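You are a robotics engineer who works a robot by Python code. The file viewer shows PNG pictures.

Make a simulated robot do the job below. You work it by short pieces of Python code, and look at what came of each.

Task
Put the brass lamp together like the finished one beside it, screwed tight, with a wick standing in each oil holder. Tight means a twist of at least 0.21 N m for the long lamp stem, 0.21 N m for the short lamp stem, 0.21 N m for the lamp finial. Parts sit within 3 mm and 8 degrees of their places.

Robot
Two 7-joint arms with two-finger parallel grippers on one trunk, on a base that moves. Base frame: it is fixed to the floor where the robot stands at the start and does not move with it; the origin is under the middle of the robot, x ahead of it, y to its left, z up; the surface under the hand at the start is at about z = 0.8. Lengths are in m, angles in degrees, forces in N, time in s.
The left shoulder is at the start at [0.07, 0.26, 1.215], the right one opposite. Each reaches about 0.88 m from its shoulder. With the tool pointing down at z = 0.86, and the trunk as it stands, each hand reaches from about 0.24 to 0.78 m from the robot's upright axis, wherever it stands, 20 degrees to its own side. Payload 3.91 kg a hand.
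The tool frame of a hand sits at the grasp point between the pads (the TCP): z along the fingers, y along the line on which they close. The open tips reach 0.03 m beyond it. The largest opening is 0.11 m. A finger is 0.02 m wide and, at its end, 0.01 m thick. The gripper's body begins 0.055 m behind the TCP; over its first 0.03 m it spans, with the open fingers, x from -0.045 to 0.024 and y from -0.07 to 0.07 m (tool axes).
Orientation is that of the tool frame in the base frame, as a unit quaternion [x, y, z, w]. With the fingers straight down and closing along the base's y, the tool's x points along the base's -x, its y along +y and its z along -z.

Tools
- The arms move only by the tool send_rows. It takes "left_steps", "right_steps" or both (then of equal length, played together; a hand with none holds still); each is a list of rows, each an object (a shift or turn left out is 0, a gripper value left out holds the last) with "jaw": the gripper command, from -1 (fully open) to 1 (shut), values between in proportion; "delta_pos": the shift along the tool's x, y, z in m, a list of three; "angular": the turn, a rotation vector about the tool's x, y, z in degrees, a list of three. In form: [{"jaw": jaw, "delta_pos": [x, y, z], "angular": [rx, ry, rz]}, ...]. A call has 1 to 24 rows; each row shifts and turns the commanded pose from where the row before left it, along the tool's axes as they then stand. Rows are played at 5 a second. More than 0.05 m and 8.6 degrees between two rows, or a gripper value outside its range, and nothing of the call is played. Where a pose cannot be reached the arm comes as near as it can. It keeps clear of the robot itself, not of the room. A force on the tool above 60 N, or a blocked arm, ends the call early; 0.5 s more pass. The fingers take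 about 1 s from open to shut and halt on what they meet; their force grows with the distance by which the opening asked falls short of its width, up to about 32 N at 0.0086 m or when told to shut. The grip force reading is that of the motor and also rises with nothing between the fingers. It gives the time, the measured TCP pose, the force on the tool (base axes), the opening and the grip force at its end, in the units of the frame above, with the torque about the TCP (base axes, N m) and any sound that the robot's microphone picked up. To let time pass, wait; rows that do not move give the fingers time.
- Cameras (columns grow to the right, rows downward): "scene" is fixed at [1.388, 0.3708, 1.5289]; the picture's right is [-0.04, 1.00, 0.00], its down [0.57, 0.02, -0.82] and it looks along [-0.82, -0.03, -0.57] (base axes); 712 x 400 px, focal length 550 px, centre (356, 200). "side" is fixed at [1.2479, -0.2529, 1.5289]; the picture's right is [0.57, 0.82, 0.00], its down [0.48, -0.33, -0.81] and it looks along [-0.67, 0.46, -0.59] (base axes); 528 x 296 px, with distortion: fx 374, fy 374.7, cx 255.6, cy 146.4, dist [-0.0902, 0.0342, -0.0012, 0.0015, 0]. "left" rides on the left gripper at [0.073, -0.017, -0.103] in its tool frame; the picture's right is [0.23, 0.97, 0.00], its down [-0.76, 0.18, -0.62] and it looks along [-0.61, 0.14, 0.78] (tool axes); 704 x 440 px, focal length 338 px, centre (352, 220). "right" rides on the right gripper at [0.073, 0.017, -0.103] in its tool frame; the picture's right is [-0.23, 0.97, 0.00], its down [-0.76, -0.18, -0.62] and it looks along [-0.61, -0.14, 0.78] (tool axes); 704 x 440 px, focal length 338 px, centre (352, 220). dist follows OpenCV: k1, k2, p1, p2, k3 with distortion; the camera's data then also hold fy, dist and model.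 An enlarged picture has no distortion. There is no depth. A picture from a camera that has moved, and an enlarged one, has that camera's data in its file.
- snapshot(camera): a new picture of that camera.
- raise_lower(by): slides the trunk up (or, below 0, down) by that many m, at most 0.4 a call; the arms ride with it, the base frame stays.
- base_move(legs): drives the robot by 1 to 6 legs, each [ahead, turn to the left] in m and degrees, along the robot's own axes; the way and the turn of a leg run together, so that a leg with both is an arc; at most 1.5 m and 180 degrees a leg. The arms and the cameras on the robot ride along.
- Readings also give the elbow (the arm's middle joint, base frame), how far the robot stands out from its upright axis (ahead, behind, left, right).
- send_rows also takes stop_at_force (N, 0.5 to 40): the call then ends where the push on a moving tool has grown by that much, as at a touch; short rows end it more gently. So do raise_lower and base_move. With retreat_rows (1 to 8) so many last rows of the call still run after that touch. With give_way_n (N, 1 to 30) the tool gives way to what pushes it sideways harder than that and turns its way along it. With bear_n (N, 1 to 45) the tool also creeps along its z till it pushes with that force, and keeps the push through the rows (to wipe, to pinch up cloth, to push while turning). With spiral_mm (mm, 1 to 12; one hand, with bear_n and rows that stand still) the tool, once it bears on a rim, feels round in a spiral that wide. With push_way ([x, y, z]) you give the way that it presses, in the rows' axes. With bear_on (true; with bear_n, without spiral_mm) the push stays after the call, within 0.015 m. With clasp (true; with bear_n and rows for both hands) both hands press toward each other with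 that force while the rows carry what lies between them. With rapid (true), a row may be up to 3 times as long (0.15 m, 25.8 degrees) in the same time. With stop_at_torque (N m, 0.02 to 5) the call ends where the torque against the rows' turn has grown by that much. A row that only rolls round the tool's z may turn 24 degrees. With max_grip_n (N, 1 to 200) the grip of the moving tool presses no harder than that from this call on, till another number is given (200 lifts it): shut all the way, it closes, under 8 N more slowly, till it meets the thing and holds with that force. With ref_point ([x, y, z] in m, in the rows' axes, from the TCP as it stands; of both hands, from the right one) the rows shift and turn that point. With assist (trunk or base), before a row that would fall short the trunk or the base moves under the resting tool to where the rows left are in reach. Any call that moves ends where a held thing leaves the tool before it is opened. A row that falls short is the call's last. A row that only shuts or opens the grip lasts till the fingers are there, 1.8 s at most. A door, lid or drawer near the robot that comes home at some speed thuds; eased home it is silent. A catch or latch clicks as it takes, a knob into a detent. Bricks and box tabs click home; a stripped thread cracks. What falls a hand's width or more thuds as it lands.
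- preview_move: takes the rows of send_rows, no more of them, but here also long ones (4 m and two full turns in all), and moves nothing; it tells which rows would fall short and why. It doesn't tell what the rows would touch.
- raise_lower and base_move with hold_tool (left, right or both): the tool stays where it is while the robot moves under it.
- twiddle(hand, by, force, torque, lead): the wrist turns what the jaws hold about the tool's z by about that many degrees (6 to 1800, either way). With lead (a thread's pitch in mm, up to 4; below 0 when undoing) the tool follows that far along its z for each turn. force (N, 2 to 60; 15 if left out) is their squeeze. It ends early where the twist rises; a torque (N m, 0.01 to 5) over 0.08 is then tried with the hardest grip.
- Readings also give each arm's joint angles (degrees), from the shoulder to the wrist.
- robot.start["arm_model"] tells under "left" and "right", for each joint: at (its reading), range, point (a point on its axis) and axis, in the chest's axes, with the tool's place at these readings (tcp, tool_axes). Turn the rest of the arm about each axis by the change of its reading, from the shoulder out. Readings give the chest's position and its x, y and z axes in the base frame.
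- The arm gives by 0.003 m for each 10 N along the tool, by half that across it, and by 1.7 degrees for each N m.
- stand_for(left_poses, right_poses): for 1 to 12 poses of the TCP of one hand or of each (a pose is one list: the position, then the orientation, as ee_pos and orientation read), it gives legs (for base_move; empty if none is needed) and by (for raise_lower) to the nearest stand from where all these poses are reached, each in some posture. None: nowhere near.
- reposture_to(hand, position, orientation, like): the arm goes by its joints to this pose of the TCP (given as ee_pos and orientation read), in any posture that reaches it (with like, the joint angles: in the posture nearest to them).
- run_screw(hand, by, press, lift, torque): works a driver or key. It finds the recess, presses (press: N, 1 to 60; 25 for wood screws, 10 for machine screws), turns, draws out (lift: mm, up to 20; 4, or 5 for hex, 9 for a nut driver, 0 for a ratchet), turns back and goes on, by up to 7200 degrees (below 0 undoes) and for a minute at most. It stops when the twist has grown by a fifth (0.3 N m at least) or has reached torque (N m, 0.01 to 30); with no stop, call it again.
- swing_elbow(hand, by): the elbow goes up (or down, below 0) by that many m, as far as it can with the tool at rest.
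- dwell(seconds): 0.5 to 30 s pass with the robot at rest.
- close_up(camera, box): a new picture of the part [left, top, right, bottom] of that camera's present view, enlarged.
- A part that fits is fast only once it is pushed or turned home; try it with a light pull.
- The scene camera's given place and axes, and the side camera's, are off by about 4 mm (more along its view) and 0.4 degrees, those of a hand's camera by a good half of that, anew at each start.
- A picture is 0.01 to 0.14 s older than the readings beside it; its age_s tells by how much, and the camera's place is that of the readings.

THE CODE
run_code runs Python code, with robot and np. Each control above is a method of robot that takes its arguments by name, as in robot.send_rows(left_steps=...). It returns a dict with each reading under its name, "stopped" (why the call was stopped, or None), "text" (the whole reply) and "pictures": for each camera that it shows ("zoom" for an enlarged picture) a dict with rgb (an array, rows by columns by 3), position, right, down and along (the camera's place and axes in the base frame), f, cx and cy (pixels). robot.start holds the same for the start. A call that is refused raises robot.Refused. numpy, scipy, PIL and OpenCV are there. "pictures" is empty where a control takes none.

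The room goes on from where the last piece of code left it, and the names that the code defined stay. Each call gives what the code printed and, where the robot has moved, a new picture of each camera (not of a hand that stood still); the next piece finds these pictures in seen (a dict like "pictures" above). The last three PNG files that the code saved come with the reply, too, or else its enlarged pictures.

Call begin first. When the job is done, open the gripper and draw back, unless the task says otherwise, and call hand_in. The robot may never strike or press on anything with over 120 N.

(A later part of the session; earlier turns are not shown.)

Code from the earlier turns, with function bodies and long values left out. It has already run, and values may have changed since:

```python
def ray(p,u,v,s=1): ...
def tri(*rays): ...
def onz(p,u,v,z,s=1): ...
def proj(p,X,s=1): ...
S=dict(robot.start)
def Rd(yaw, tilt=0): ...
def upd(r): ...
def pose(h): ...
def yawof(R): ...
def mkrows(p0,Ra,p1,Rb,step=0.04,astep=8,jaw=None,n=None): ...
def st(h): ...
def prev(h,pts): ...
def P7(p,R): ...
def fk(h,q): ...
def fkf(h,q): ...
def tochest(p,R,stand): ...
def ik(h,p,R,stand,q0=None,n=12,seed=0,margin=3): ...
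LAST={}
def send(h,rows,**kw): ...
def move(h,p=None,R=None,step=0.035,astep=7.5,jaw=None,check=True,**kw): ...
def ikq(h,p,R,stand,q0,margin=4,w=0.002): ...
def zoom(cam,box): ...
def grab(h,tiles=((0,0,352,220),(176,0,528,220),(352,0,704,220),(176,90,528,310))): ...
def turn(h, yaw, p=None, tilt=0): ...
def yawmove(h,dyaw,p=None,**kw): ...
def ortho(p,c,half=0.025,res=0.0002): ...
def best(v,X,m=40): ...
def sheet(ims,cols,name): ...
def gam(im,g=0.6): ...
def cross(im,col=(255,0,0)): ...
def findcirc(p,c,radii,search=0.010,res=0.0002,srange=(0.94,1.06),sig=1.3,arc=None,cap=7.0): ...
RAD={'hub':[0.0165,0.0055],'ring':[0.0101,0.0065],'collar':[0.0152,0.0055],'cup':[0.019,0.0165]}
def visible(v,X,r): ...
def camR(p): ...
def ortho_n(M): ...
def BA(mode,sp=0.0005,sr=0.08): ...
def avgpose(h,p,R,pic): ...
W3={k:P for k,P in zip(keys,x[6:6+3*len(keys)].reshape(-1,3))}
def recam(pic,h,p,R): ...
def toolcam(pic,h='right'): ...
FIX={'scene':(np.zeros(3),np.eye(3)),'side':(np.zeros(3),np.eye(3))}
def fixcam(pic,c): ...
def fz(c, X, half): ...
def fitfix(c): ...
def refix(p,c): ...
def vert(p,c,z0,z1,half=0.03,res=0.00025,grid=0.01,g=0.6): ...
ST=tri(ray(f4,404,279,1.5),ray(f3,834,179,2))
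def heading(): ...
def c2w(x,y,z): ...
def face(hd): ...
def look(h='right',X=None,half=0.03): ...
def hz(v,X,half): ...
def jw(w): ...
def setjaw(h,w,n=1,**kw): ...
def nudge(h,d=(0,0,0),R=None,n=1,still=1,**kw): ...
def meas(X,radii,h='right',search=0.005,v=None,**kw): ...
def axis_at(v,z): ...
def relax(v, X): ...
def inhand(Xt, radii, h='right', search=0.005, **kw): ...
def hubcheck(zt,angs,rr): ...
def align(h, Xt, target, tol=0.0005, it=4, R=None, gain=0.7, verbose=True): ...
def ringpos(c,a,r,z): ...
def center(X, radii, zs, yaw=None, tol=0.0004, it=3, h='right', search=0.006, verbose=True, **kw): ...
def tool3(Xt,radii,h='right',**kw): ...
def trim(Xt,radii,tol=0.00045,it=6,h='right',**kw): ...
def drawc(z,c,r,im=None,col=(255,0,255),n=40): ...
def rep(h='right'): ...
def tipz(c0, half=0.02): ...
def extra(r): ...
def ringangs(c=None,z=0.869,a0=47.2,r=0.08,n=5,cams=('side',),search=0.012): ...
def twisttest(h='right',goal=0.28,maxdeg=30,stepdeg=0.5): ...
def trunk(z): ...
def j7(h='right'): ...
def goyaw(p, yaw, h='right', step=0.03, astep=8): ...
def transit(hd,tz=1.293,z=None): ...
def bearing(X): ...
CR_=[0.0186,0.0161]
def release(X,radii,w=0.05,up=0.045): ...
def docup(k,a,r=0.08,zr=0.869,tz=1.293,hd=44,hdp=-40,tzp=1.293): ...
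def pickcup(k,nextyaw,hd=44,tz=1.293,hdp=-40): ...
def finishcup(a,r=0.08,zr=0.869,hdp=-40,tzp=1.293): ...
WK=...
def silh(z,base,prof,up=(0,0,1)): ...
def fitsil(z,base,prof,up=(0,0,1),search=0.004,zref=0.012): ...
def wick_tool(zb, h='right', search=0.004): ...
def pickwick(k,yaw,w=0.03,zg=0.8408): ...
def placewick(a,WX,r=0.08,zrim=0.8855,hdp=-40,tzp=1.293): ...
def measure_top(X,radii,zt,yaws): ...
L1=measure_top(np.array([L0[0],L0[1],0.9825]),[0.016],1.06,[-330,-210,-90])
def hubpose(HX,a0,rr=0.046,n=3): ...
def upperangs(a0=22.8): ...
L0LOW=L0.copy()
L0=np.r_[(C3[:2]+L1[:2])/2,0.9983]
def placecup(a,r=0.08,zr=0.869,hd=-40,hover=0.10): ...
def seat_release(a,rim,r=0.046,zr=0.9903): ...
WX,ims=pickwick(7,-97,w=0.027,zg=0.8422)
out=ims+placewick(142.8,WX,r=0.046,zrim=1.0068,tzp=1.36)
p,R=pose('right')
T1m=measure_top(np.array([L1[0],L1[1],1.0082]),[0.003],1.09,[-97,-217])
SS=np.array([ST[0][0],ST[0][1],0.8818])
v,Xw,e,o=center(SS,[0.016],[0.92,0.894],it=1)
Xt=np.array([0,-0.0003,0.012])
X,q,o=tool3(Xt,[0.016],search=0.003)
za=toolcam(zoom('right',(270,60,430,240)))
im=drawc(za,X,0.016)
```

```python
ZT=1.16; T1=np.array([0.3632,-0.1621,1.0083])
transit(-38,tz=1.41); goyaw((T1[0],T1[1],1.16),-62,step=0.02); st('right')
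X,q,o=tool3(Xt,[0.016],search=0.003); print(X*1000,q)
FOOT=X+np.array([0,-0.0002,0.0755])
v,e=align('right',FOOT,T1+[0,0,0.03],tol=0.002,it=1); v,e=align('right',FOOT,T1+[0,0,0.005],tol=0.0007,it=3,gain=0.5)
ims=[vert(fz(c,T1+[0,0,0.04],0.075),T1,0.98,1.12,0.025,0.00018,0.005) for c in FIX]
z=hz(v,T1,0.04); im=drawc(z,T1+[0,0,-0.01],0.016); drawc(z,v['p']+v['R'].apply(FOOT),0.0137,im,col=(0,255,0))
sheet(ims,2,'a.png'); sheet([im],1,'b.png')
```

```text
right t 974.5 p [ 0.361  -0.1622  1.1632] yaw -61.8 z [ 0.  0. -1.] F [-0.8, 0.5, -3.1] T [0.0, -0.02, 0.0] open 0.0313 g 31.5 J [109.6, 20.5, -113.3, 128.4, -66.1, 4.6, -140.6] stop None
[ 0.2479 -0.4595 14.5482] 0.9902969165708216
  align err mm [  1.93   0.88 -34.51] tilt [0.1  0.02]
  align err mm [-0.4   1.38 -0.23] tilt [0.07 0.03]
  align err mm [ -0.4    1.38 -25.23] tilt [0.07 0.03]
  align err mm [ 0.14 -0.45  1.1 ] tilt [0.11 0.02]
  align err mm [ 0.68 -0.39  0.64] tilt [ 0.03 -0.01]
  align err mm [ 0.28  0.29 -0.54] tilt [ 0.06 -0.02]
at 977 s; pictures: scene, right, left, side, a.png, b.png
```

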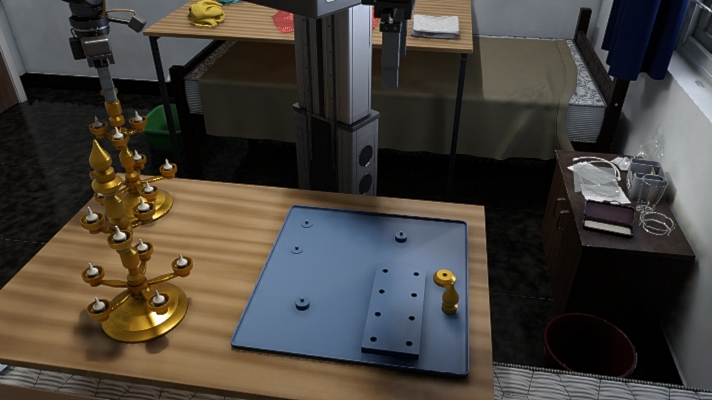

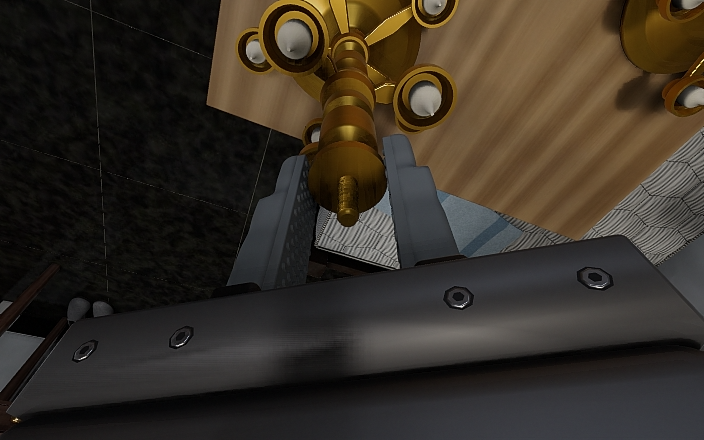

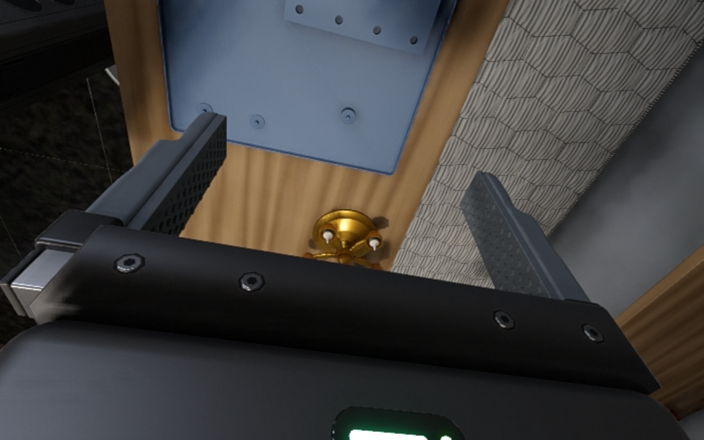

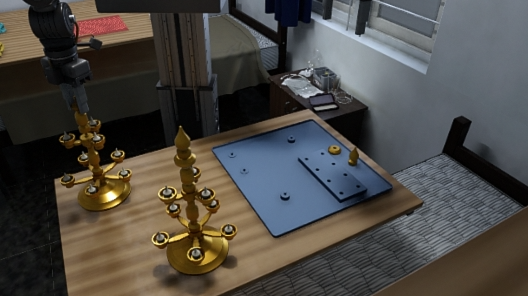

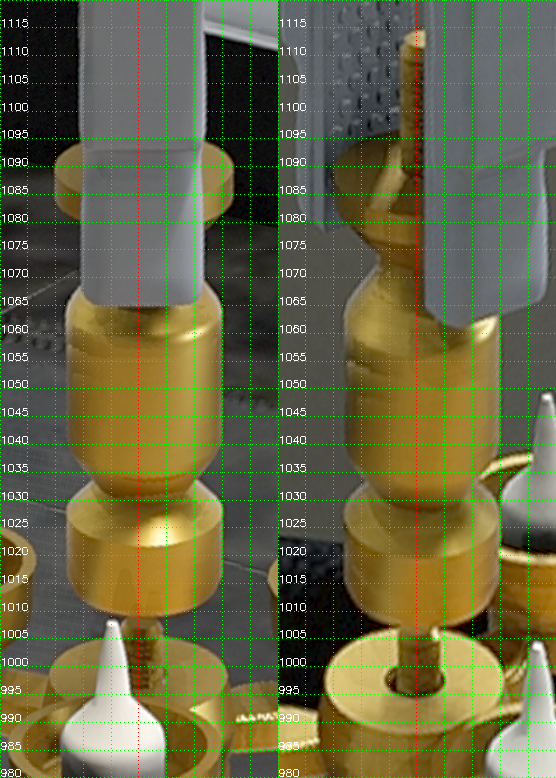

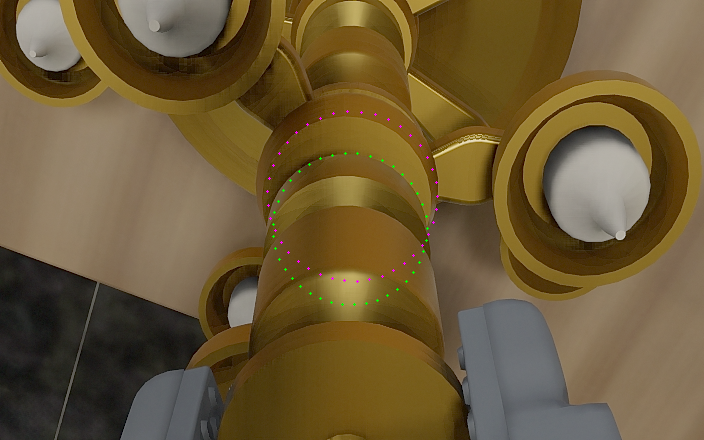

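```python
r=nudge('right',(0,0,-0.016),n=12,still=0,stop_at_force=4); send('right',[{},{},{}]); v=rep(); ft=v['p']+v['R'].apply(FOOT); print('foot',ft,'on stud by mm',(T1[2]-ft[2])*1000)
ims=tipz(T1-[0,0,0.005])
assert T1[2]-ft[2]>0.003
send('right',[{'delta_pos':[0,0,0.0008]},{},{},{}]); rep()
for k in range(3):
    r=send('right',[{'angular':[0,0,8],'delta_pos':[0,0,0.00125*8/360]}]*12+[{},{},{}],stop_at_torque=0.15); rep()
    if r['stopped']: break
ims+=tipz(T1-[0,0,0.005]); sheet(ims,4,'a.png')
```

```text
STOPPED: stopped in row 10 (right hand): the force on the tool changed by as much as was asked; the commanded pose now lies on the row's line, as far along as the tool got
z 1.0917 yaw -61.9 xy [ 0.3638 -0.162 ] meanF [-0.54, 0.89, -3.5] T [0.07, 0.01, -0.02] open 0.0313 J7 -143.9 []
foot [ 0.3632 -0.1621  1.0016] on stud by mm 6.667503841965017
z 1.0917 yaw -61.9 xy [ 0.3638 -0.162 ] meanF [-0.62, 0.15, -0.26] T [0.03, 0.0, -0.02] open 0.0313 J7 -143.9 []
z 1.0916 yaw -158.0 xy [ 0.3632 -0.1615] meanF [-3.05, 0.77, -2.58] T [-0.02, -0.02, 0.01] open 0.0313 J7 -47.8 []
z 1.0920 yaw 105.9 xy [ 0.3634 -0.161 ] meanF [-0.78, 2.44, -3.22] T [0.01, -0.02, 0.04] open 0.0313 J7 48.0 []
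z 1.0916 yaw 10.0 xy [ 0.3636 -0.1617] meanF [-1.06, 0.39, -2.86] T [0.02, 0.01, 0.0] open 0.0313 J7 144.1 []
at 991 s; pictures: scene, right, side, a.png
```

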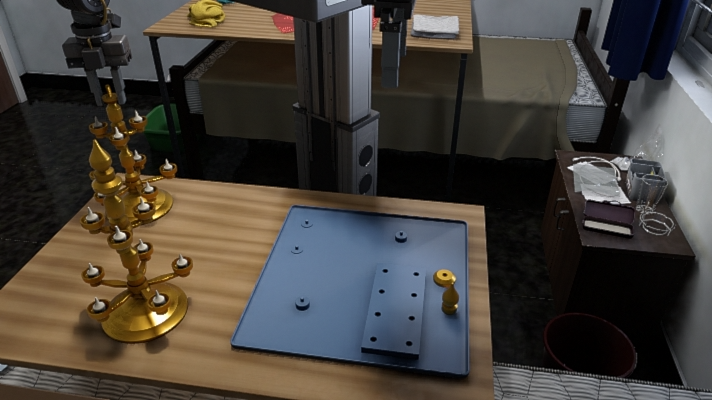

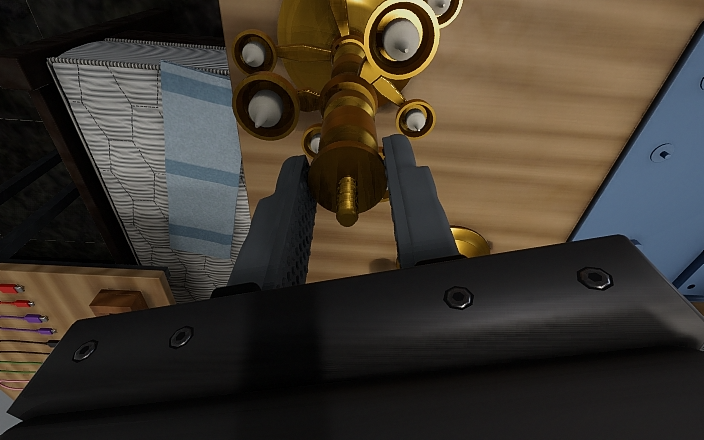

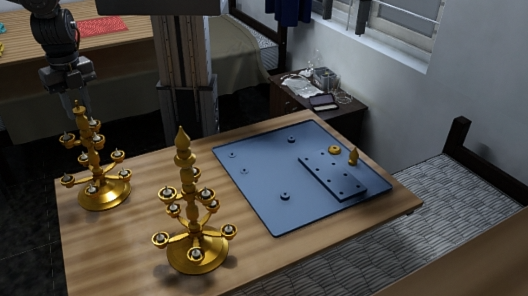

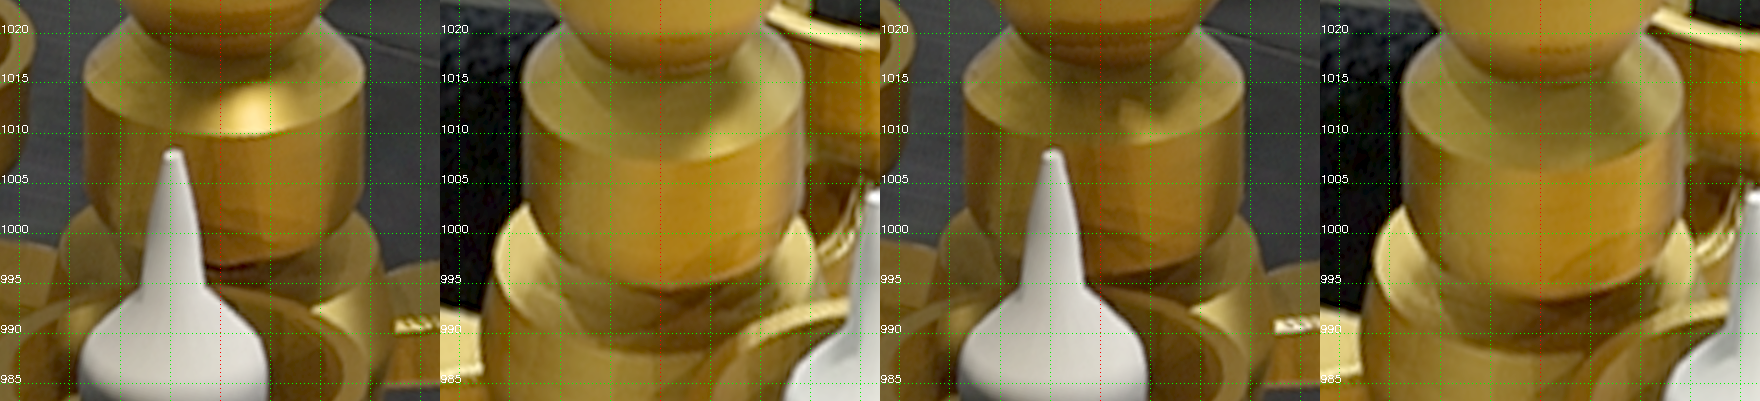

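```python
setjaw('right',0.045); send('right',[{'angular':[0,0,-20]}]*12+[{}]); st('right')
X,o=trim(np.array([0,-0.0003,0.0145]),[0.016],search=0.003)
r=upd(robot.twiddle(hand='right',by=1500,force=10,lead=1.25)); extra(r); st('right')
sheet(tipz(T1-[0,0,0.005]),4,'a.png')
sheet([gam(fz('side',L0-[0,0,0.04],0.15)['rgb'])],1,'b.png')
```

```text
right t 994.2 p [ 0.3628 -0.1618  1.0911] yaw -110.0 z [ 0.002 -0.003 -1.   ] F [0.8, -0.3, 0.3] T [0.01, -0.03, 0.0] open 0.0453 g 0.0 J [101.3, 18.4, -118.4, 124.2, -63.5, -4.6, -95.6] stop None
  trim 3 [ 0.2  -0.34 13.9 ] 0.95
['fingers rolled: 1150.0', 'strokes: 7']
right t 1058.7 p [ 0.3634 -0.1605  1.086 ] yaw -0.6 z [ 0.002 -0.008 -1.   ] F [0.7, 0.3, 0.5] T [-0.02, -0.03, -0.01] open 0.0488 g 0.1 J [87.7, 22.3, -98.7, 123.7, -83.5, -7.3, 154.3] stop None
at 1059 s; pictures: scene, right, side, a.png, b.png
```

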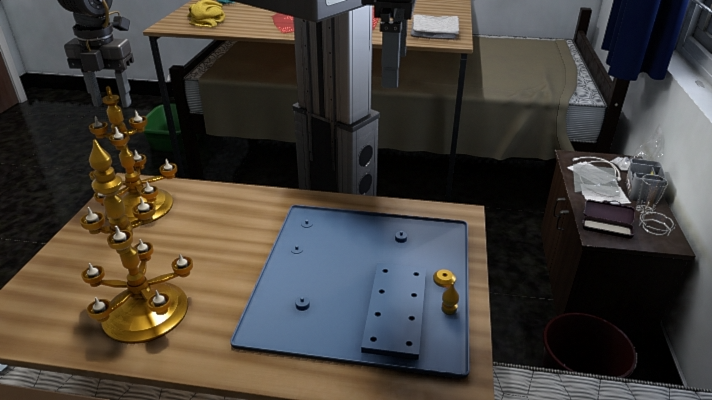

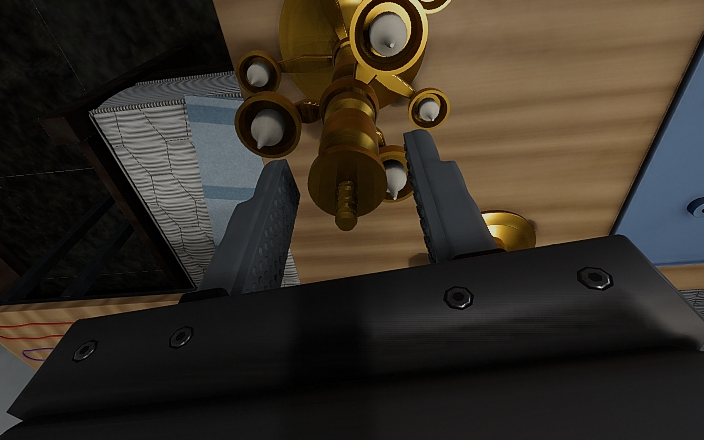

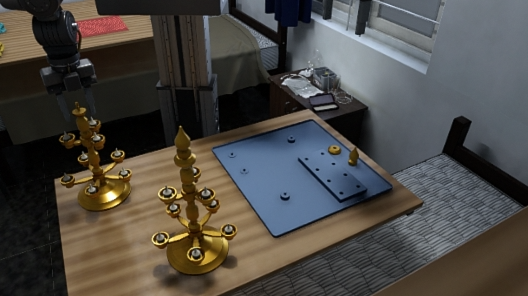

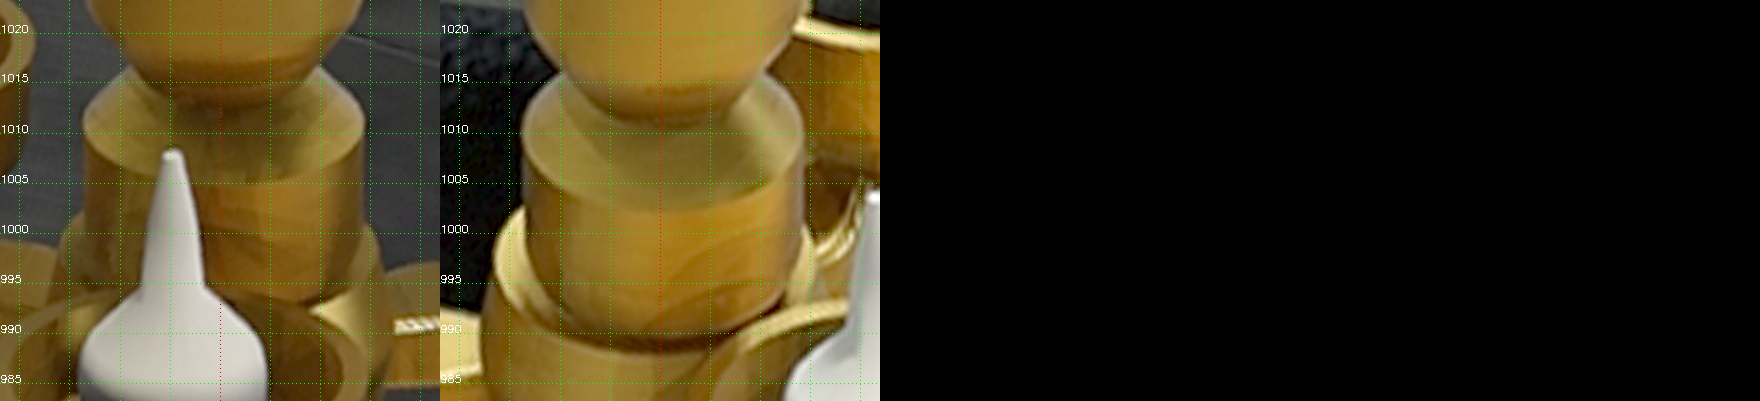

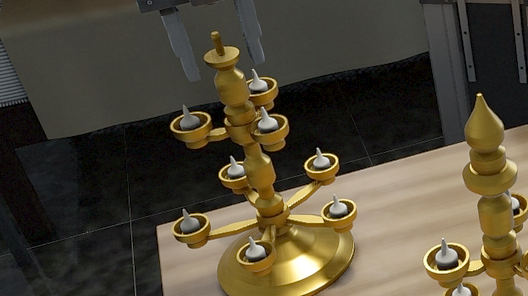

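```python
def tighten(h='right',goal=0.33,maxdeg=150,grip=200):
    send(h,[{'jaw':1}],max_grip_n=grip); send(h,[{},{}]); y0=yawof(pose(h)[1]); tot=0; log=[]; tz=0
    while tot<maxdeg:
        stp=2.0 if tz<0.1 else (1.0 if tz<0.2 else 0.6)
        r=send(h,[{'angular':[0,0,stp],'delta_pos':[0,0,0.00125*stp/360]},{}]); tot+=stp; tz=S[h+'_torque'][2]
        log.append((round(tot,1),round(float((y0-yawof(pose(h)[1])+180)%360-180),1),float(tz)))
        if r['stopped']: break
        if tz>=goal:
            send(h,[{}]); t2=S[h+'_torque'][2]
            if t2>=goal-0.03: break
    print(log[-25:]); ts=[]
    for i in range(5): send(h,[{}]); ts.append(S[h+'_torque'][2])
    print('held twist',ts,'F',S[h+'_contact_force'],'yaw moved',round(float((y0-yawof(pose(h)[1])+180)%360-180),1)); extra(LAST['r'])
    return np.mean(ts)
send('right',[{'angular':[0,0,-20]}]*10+[{}]); upd(robot.swing_elbow(hand='right',by=0.04))
p,R=pose('right'); move('right',p,Rd(yawof(R)),check=False); st('right')
X,o=trim(np.array([0,-0.0003,0.013]),[0.016],search=0.004)
def cupangs():
    zz=fz('side',L0LOW+[0,0,0.06],0.13); out=[]
    for c,r_,z,angs in [(L0LOW,0.08,0.8855,(47,335,263)),(L0,0.046,1.0068,(23,263))]:
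        for a in angs:
            Y,s,q,o=findcirc(zz,ringpos(c,a,r_,z),CR_,search=0.008,res=0.0003,srange=(0.99,1.01)); d=Y-c; out.append((round(float(np.degrees(np.arctan2(d[1],d[0]))%360),1),round(float(np.hypot(*d[:2])*1000),1),round(float(q),1)))
    return out
print(cupangs())
tighten(); print(cupangs())
sheet(tipz(T1-[0,0,0.005]),4,'a.png')
```

```text
right t 1062.6 p [ 0.3632 -0.1604  1.0867] yaw -160.7 z [ 0.002  0.    -1.   ] F [0.1, 0.4, -0.1] T [-0.02, -0.02, -0.02] open 0.0488 g 0.1 J [106.0, 15.1, -126.8, 124.4, -54.5, -4.3, -44.0] stop None
  trim 2 [ 0.03 -0.34 13.14] 1.33
[(46.8, 79.6, 1.7), (334.8, 80.3, 1.4), (262.8, 80.4, 1.6), (21.8, 45.7, 1.3), (263.0, 45.8, 1.7)]
[(14.8, 14.2, 0.2), (15.4, 14.6, 0.24), (16.0, 15.3, 0.22), (16.6, 15.9, 0.26), (17.2, 16.6, 0.26), (17.8, 17.2, 0.24), (18.4, 17.7, 0.26), (19.0, 18.3, 0.19), (20.0, 19.1, 0.27), (20.6, 19.9, 0.29), (21.2, 20.3, 0.26), (21.8, 20.9, 0.25), (22.4, 21.5, 0.26), (23.0, 22.0, 0.24), (23.6, 22.6, 0.28), (24.2, 23.4, 0.3), (24.8, 23.8, 0.29), (25.4, 24.5, 0.3), (26.0, 25.1, 0.31), (26.6, 25.8, 0.28), (27.2, 26.2, 0.34), (27.8, 27.0, 0.27), (28.4, 27.4, 0.35), (29.0, 28.1, 0.28), (29.6, 28.6, 0.33)]
held twist [0.23, 0.19, 0.2, 0.19, 0.16] F [-0.7, 3.5, -0.2] yaw moved 29.1
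[]
[(46.1, 79.6, 1.7), (334.2, 80.5, 1.4), (262.3, 80.4, 1.6), (18.9, 45.7, 1.3), (260.3, 45.8, 1.7)]
at 1088 s; pictures: scene, right, side, a.png
```

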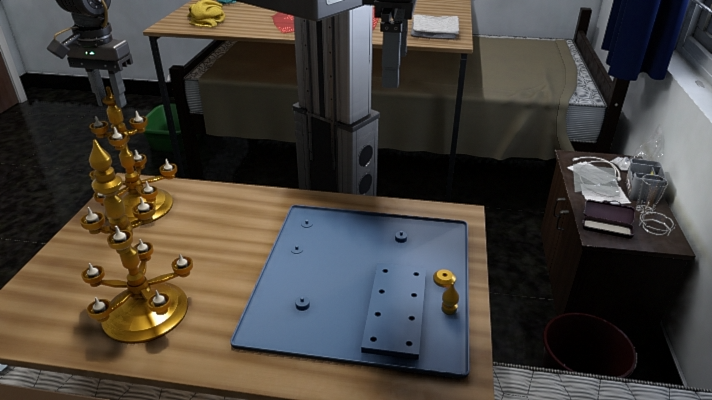

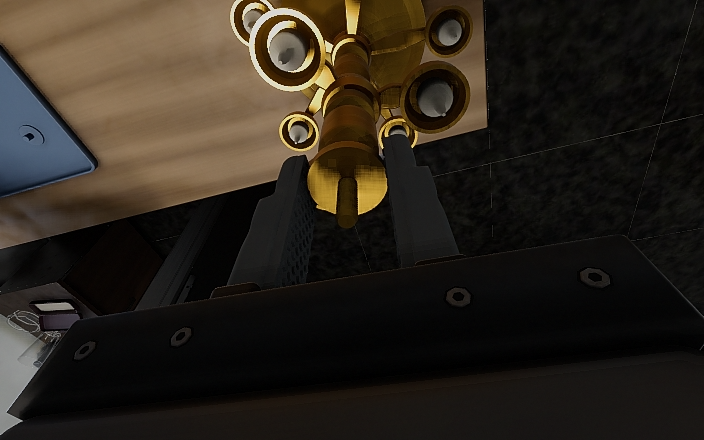

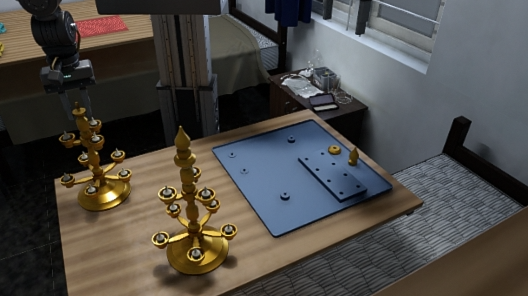

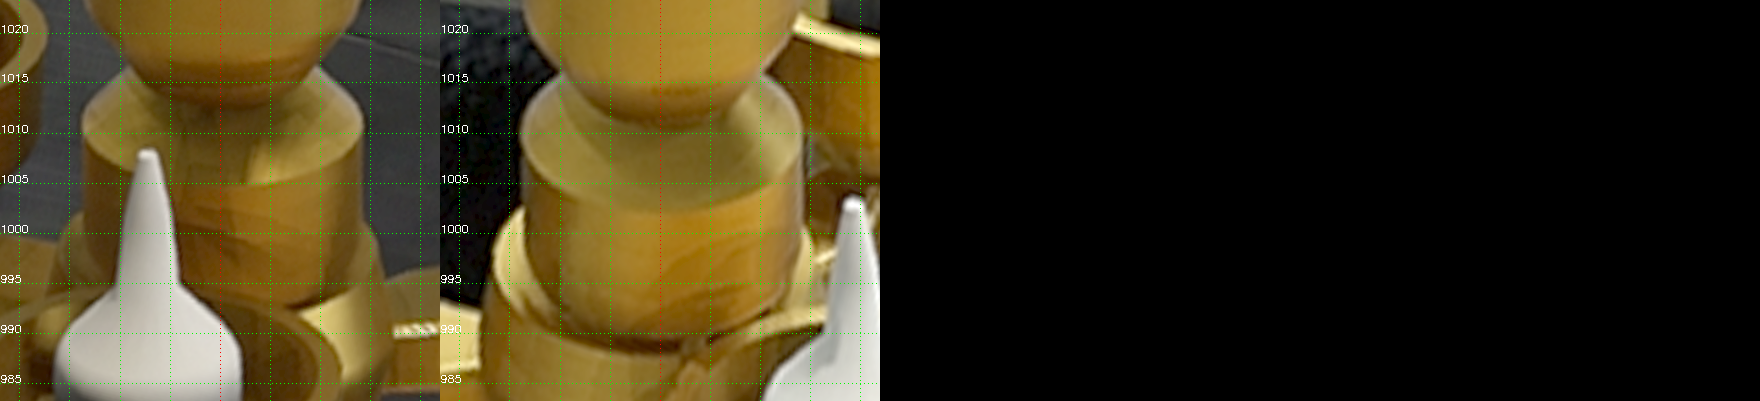

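```python
setjaw('right',0.045); send('right',[{}]); X,o=trim(np.array([0,-0.0003,0.013]),[0.016],search=0.004)
send('right',[{'jaw':1}],max_grip_n=200); send('right',[{}]); y0=yawof(pose('right')[1]); st('right')
for k in range(4):
    r=send('right',[{'angular':[0,0,1.5]}]*2); print(round(y0-yawof(pose('right')[1]),1),S['right_torque'],S['right_contact_force'],S['clock']); extra(r)
    if S['right_torque'][2]>0.39: break
setjaw('right',0.05); st('right'); print(cupangs())
```

```text
trim 1 [ 0.16 -0.3  12.89] 1.4
right t 1090.9 p [ 0.3626 -0.1632  1.0848] yaw 169.7 z [-0.002  0.002 -1.   ] F [-1.0, 0.1, -0.4] T [-0.02, 0.0, 0.11] open 0.0315 g 32.3 J [105.3, 15.6, -125.7, 124.0, -55.8, -3.9, -14.8] stop None
2.4 [-0.01, 0.0, 0.38] [-1.0, 0.3, -0.8] 1091.6
[]
5.2 [-0.06, 0.01, 0.36] [-1.0, 1.1, -2.7] 1092.4
[]
8.3 [-0.02, -0.01, 0.27] [-0.9, 1.7, 0.3] 1093.4
[]
11.1 [0.03, 0.04, 0.41] [-1.2, 1.0, -0.5] 1094.1
[]
right t 1095.2 p [ 0.362  -0.1622  1.0862] yaw 157.6 z [-0.003  0.005 -1.   ] F [0.1, -0.6, 0.1] T [0.04, -0.04, 0.02] open 0.0505 g 0.0 J [104.9, 16.1, -124.8, 124.1, -56.7, -3.9, -2.8] stop None
[(46.0, 79.6, 1.7), (334.0, 80.5, 1.4), (262.2, 80.4, 1.6), (18.2, 45.7, 1.3), (259.6, 45.8, 1.7)]
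at 1095 s; pictures: scene, right, side, 1819_zoom.png, 1822_zoom.png, 1830_zoom.png
```

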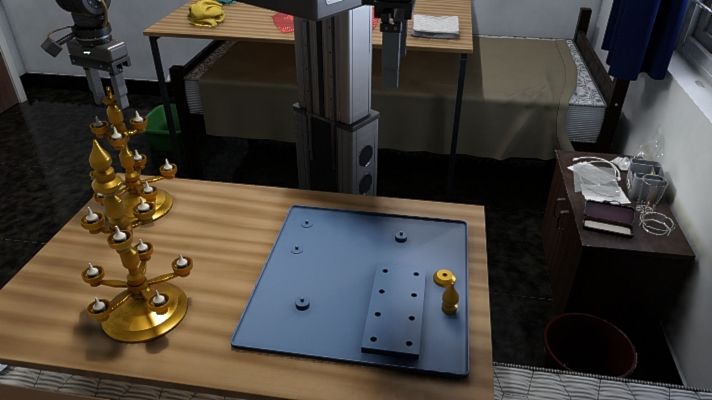

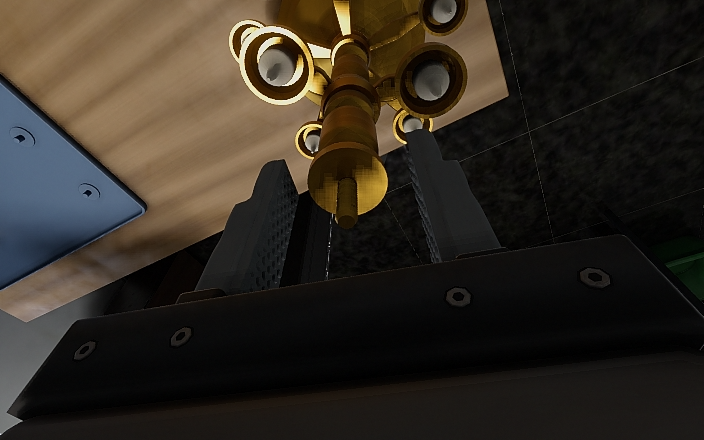

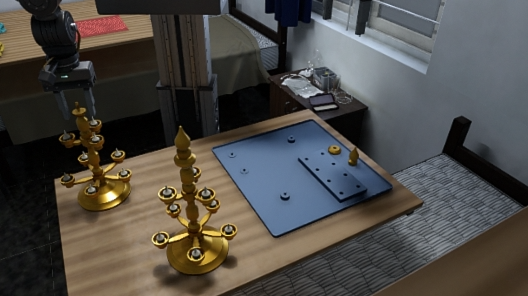

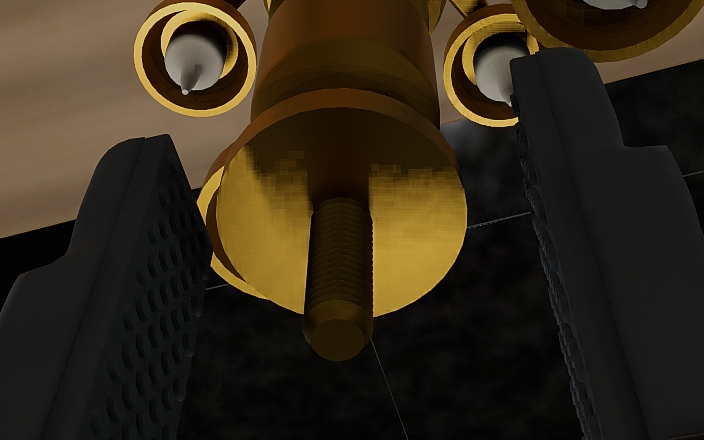

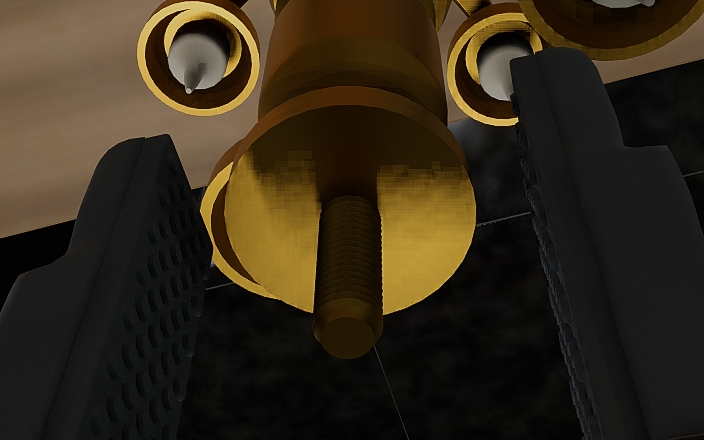

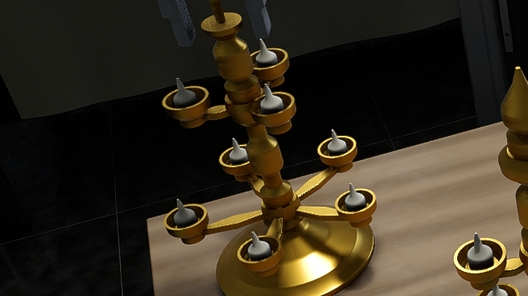

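```python
nudge('right',(0,0,0.03),n=3,still=0); nudge('right',(0,0,0.035),n=2)
L2=measure_top(np.array([L1[0],L1[1],1.0738]),[0.016],1.15,[-202,-320,-85]); print(L2)
ZT=1.19; transit(50,tz=1.41); setjaw('right',0.056); goyaw(c2w(0.48,-0.14,1.15),-97); trunk(1.28)
CO=W3['collar']; goyaw((CO[0],CO[1],0.95),-97); move('right',(CO[0],CO[1],0.885),Rd(-97)); st('right')
v,Xw,e,o=center(CO,RAD['collar'],[0.862,0.8375],it=1); assert np.linalg.norm(Xw-CO)<0.004
Xt=np.array([0,-0.0003,0.018]); X,o2=trim(Xt,RAD['collar'],search=0.003); send('right',[{},{},{}]); rep()
sheet([o2,gam(fz('side',CO,0.04)['rgb'])],2,'a.png')
```

```text
-202 [ 0.3638 -0.1612  1.0738] [ 0.3634 -0.161   1.0727] 1.25
   -320 [ 0.364  -0.1623  1.0738] [ 0.3644 -0.1621  1.0725] 1.17
   -85 [ 0.364  -0.1623  1.0738] [ 0.3639 -0.1627  1.0729] 1.02
(array([ 0.3639, -0.162 ,  1.0745]), [0.0006, 0.0005, 0.0001]) [ 0.3639 -0.1619  1.0727]
[ 0.3639 -0.1619  1.0736]
right t 1121.5 p [0.5931 0.5172 0.8849] yaw -97.1 z [ 0.003  0.003 -1.   ] F [0.4, 0.1, 0.1] T [-0.06, 0.01, 0.01] open 0.0561 g 0.1 J [93.6, 13.2, -127.4, 88.5, -53.5, 4.2, -47.0] stop None
  z 0.8853 X [0.5942 0.5169 0.8191] s 0.983 q 1.09 err mm [ 0.91 -0.09] tilt [0.11 0.07]
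  z 0.8615 X [0.5936 0.5184 0.8191] s 0.984 q 0.94 err mm [0.96 0.54] tilt [0.17 0.06]
  z 0.8364 X [0.5949 0.5178 0.8191] s 0.982 q 0.86 err mm [-0.12 -0.03] tilt [0.18 0.08]
  trim 2 [-0.32 -0.37 20.4 ] 0.86
z 0.8387 yaw -97.2 xy [0.5945 0.5169] meanF [-0.33, -0.09, -0.02] T [-0.01, 0.02, -0.03] open 0.0561 J7 -51.8 []
at 1125 s; pictures: scene, right, left, side, a.png
```

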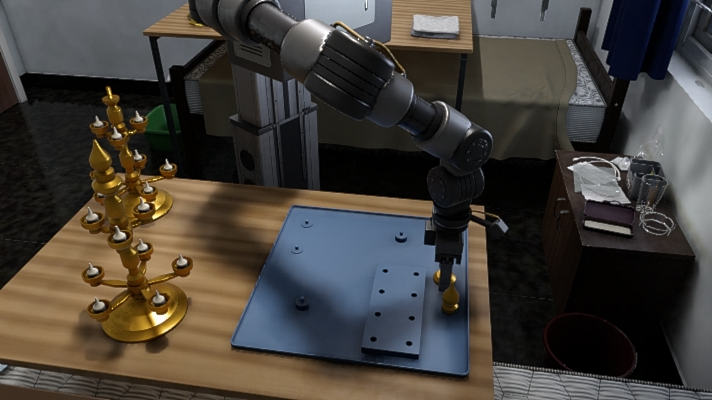

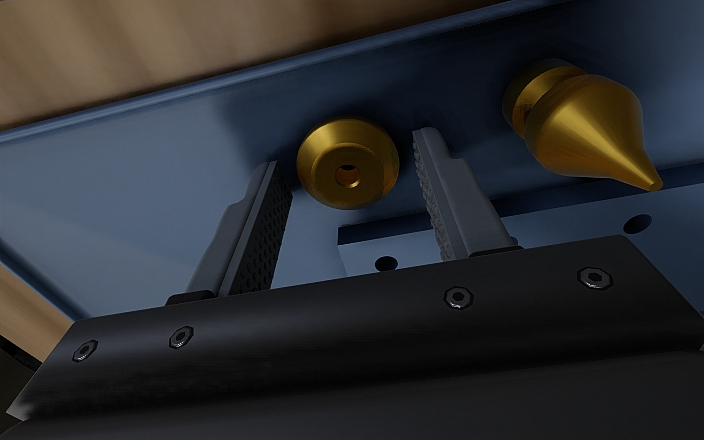

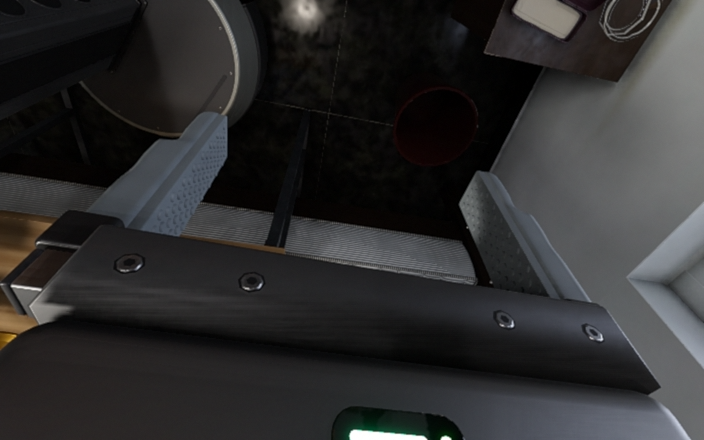

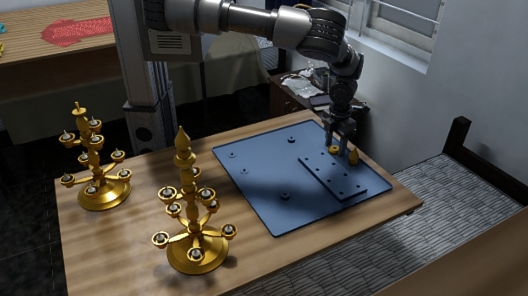

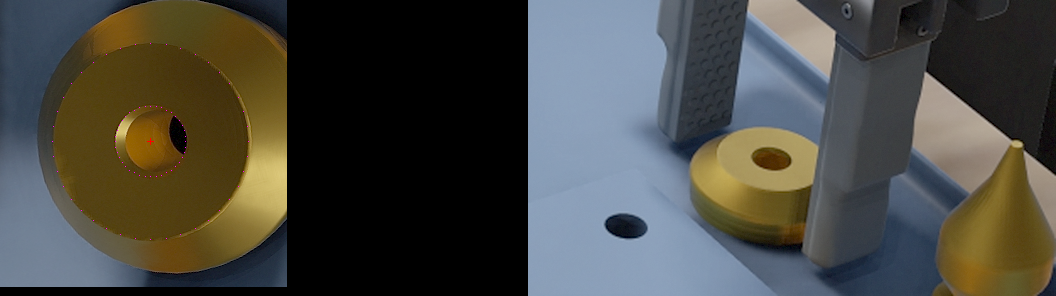

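```python
CRAD=[0.01475,0.0053]
nudge('right',(0,0,-0.0017),n=2,stop_at_force=2.5); send('right',[{},{},{}]); rep()
X,o2=trim(Xt,CRAD,search=0.003,tol=0.0006,it=3)
send('right',[{'jaw':1}],max_grip_n=15); send('right',[{},{}]); st('right')
nudge('right',(0,0,0.02),n=5,still=0); nudge('right',(0,0,0.04),n=2,still=3); st('right')
CX,q,o=tool3(Xt,CRAD,search=0.003); print(CX*1000,q)
z=toolcam(zoom('right',(270,100,430,240))); im=drawc(z,CX,0.01475); drawc(z,CX+[0,0,0.0075],0.0215,im,col=(0,255,0)); drawc(z,CX+[0,0,0.0125],0.0215,im,col=(0,255,255))
v=look(); Pw=v['p']+v['R'].apply(CX)
sheet([im,vert(fz('side',Pw,0.05),Pw,Pw[2]-0.035,Pw[2]+0.02,0.03,0.000125,0.005)],2,'a.png')
```

```text
z 0.8360 yaw -97.1 xy [0.5934 0.5166] meanF [0.03, -0.33, -0.33] T [-0.01, 0.02, 0.03] open 0.0561 J7 -51.9 []
  trim 2 [ 0.67  0.09 16.88] 0.88
right t 1130.3 p [0.5934 0.5178 0.8363] yaw -97.1 z [ 0.004  0.001 -1.   ] F [-0.4, -0.3, -0.2] T [-0.06, 0.0, 0.02] open 0.0432 g 15.1 J [86.3, 12.6, -125.6, 81.8, -53.4, 1.1, -51.9] stop None
right t 1132.7 p [0.5942 0.5167 0.8958] yaw -97.1 z [ 0.004  0.001 -1.   ] F [0.3, 0.0, -1.7] T [0.02, -0.01, 0.02] open 0.0432 g 15.2 J [92.7, 15.0, -122.7, 88.7, -58.1, 3.1, -48.7] stop None
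[ 0.2467 -0.1783 16.6691] 0.8940817062470009
at 1133 s; pictures: scene, right, side, a.png
```

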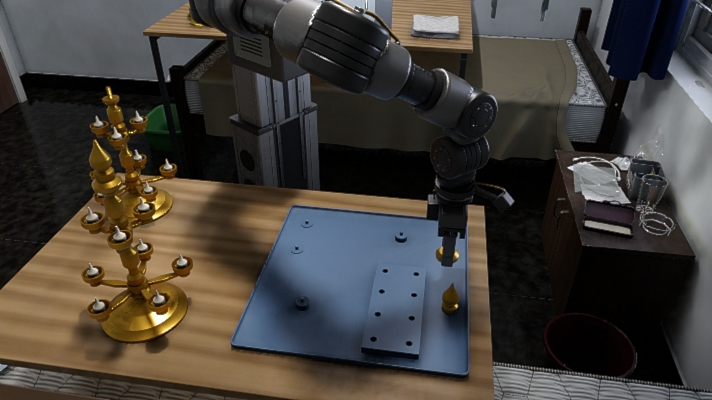

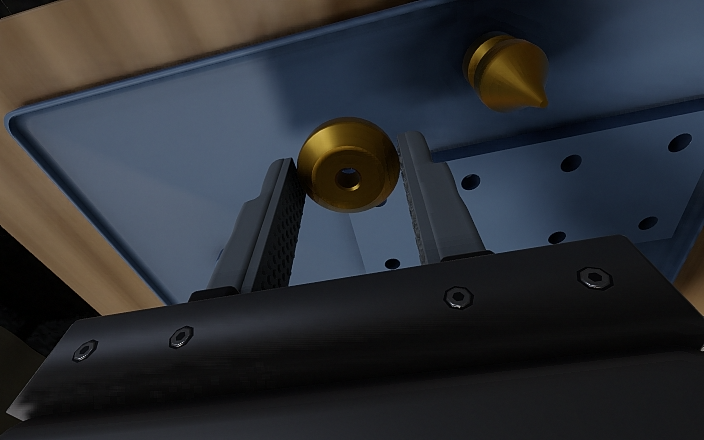

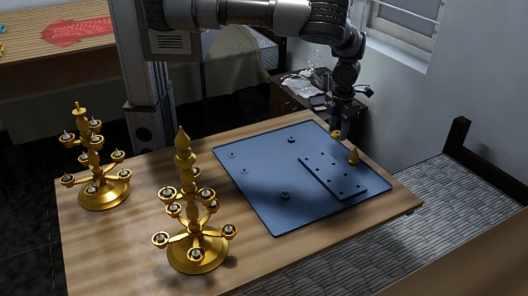

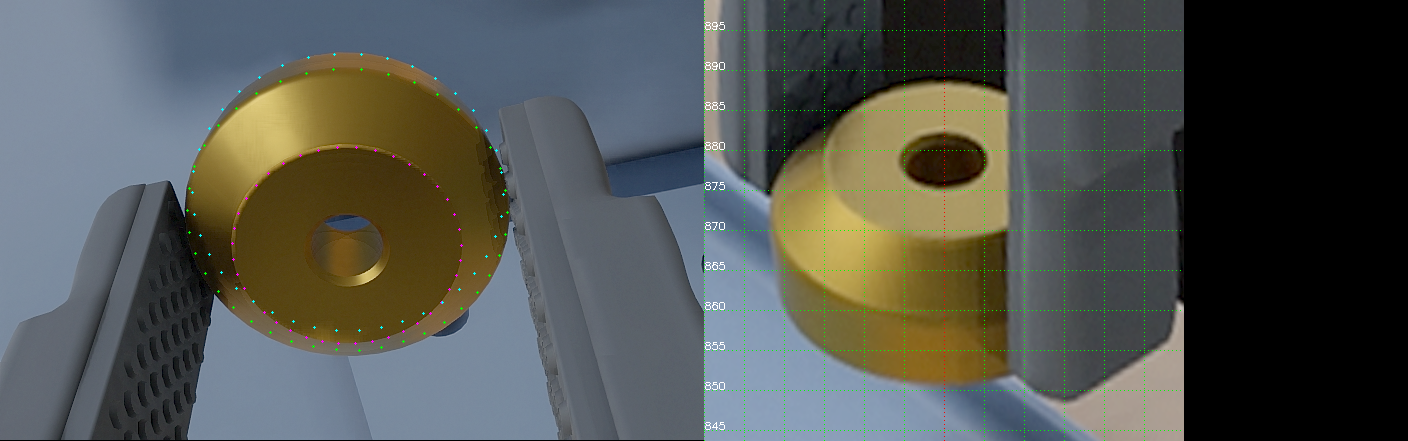

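```python
p,R=pose('right'); move('right',(p[0],p[1],1.04),R); trunk(1.41); transit(-38,tz=1.41,z=1.18)
T2=L2+[0,0,0.0245]; goyaw((L2[0],L2[1],1.18),-186); st('right')
CX,q,o=tool3(Xt,CRAD,search=0.003); print(CX*1000,q); CB=CX+[0,0,0.014]
v,e=align('right',CB,T2+[0,0,0.02],tol=0.002,it=1); v,e=align('right',CB,T2+[0,0,0.004],tol=0.0007,it=3,gain=0.5)
ims=[vert(fz(c,T2,0.06),L2,1.06,1.13,0.03,0.00015,0.005) for c in FIX]
r=nudge('right',(0,0,-0.032),n=16,still=0,stop_at_force=3.5); send('right',[{},{},{}]); v=rep(); cb=v['p']+v['R'].apply(CB); print('collar bottom',cb,'above flange mm',(cb[2]-L2[2])*1000)
ims+=[vert(fz(c,T2,0.06),L2,1.05,1.12,0.03,0.00015,0.005) for c in FIX]; sheet(ims,4,'a.png')
```

```text
right t 1143.5 p [ 0.3632 -0.1627  1.1806] yaw 173.9 z [-0.    -0.002 -1.   ] F [-0.7, -0.3, -1.1] T [-0.02, 0.0, 0.02] open 0.0432 g 15.0 J [110.4, 19.4, -110.7, 127.0, -67.8, 7.3, -17.3] stop None
[ 1.5281  0.1169 14.9572] 2.1609654604341273
  align err mm [ -0.97   1.79 -33.27] tilt [-0.01 -0.11]
  align err mm [-0.03 -0.33  0.76] tilt [-0.02 -0.11]
  align err mm [ -0.03  -0.33 -15.24] tilt [-0.02 -0.11]
  align err mm [-0.61 -0.49 -0.11] tilt [-0.02 -0.15]
  align err mm [ 0.28 -0.02 -0.21] tilt [-0.04 -0.11]
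STOPPED: stopped in row 9 (right hand): the force on the tool changed by as much as was asked; the commanded pose now lies on the row's line, as far along as the tool got
z 1.1178 yaw 173.9 xy [ 0.3631 -0.162 ] meanF [2.1, -0.81, -1.78] T [-0.01, -0.04, -0.02] open 0.0432 J7 -19.3 []
collar bottom [ 0.3647 -0.1624  1.0888] above flange mm 15.217127619245208
at 1149 s; pictures: scene, right, left, side, a.png
```

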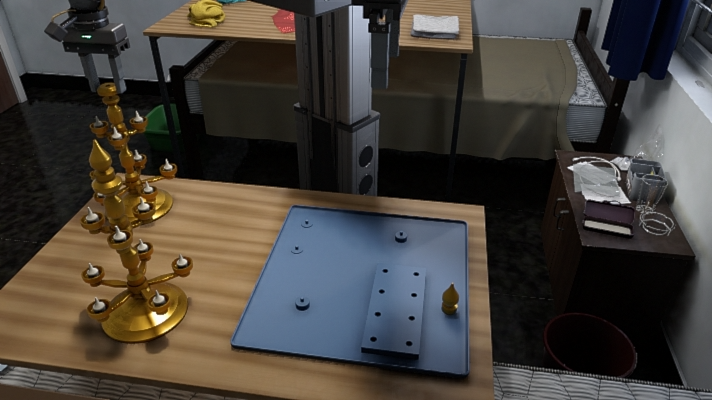

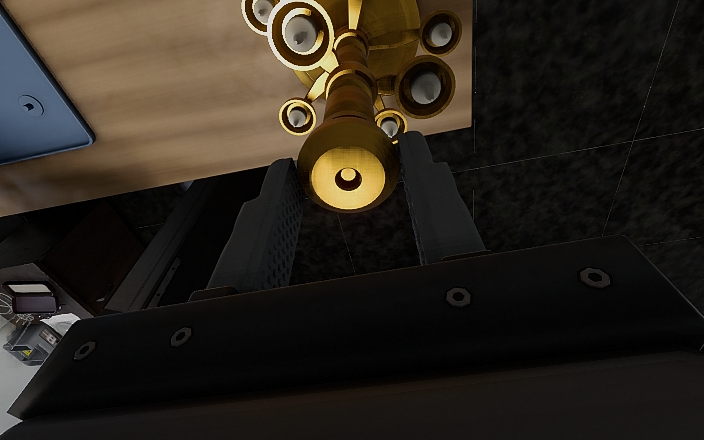

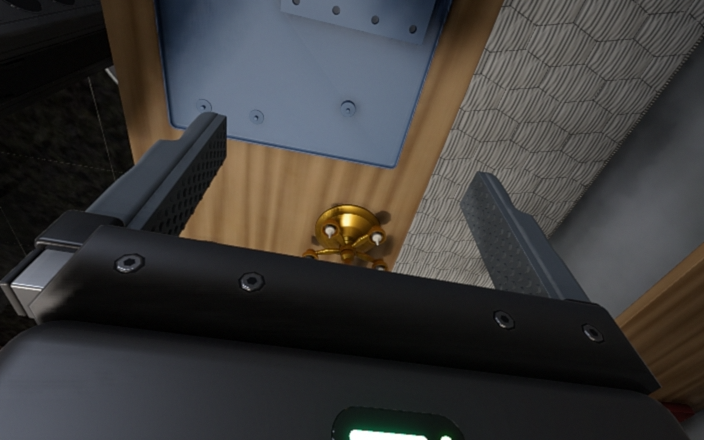

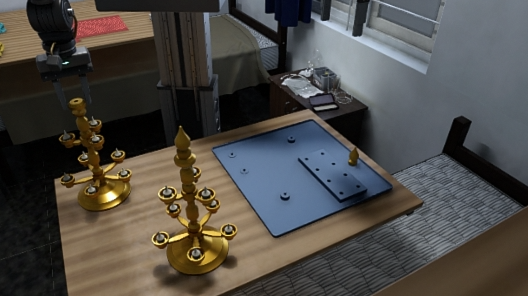

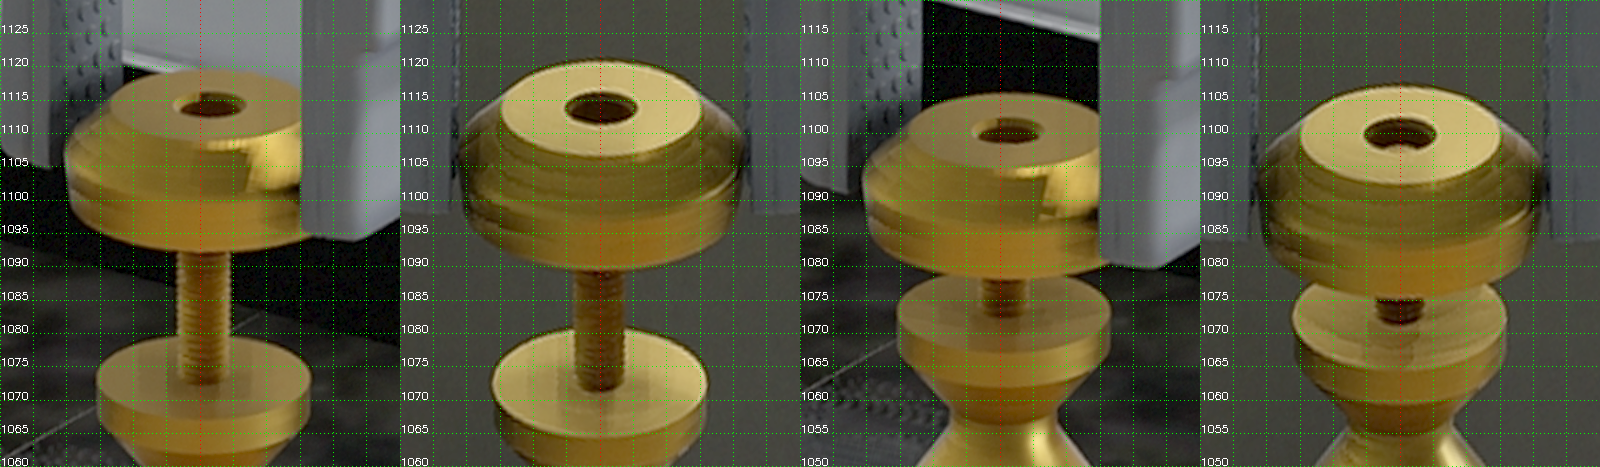

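```python
nudge('right',(0.001,-0.0002,0),still=3); rep()
r=nudge('right',(0,0,-0.018),n=9,still=0,stop_at_force=4); send('right',[{},{},{}]); v=rep(); cb=v['p']+v['R'].apply([0.00025,-0.0002,0.0307]); print('collar bottom',cb,'above flange mm',(cb[2]-L2[2])*1000)
ims=[vert(fz(c,T2,0.06),L2,1.05,1.12,0.03,0.00015,0.005) for c in FIX]; sheet(ims,4,'a.png')
```

```text
z 1.1182 yaw 173.9 xy [ 0.3634 -0.1621] meanF [0.18, -0.23, -1.68] T [0.0, -0.03, 0.0] open 0.0432 J7 -19.4 []
STOPPED: stopped in row 8 (right hand): the force on the tool changed by as much as was asked; the commanded pose now lies on the row's line, as far along as the tool got
z 1.1049 yaw 173.9 xy [ 0.3628 -0.1629] meanF [-0.06, 0.22, -1.19] T [-0.02, 0.05, 0.01] open 0.0432 J7 -20.2 []
collar bottom [ 0.363  -0.1628  1.0742] above flange mm 0.6119776633535245
at 1153 s; pictures: scene, right, side, a.png
```

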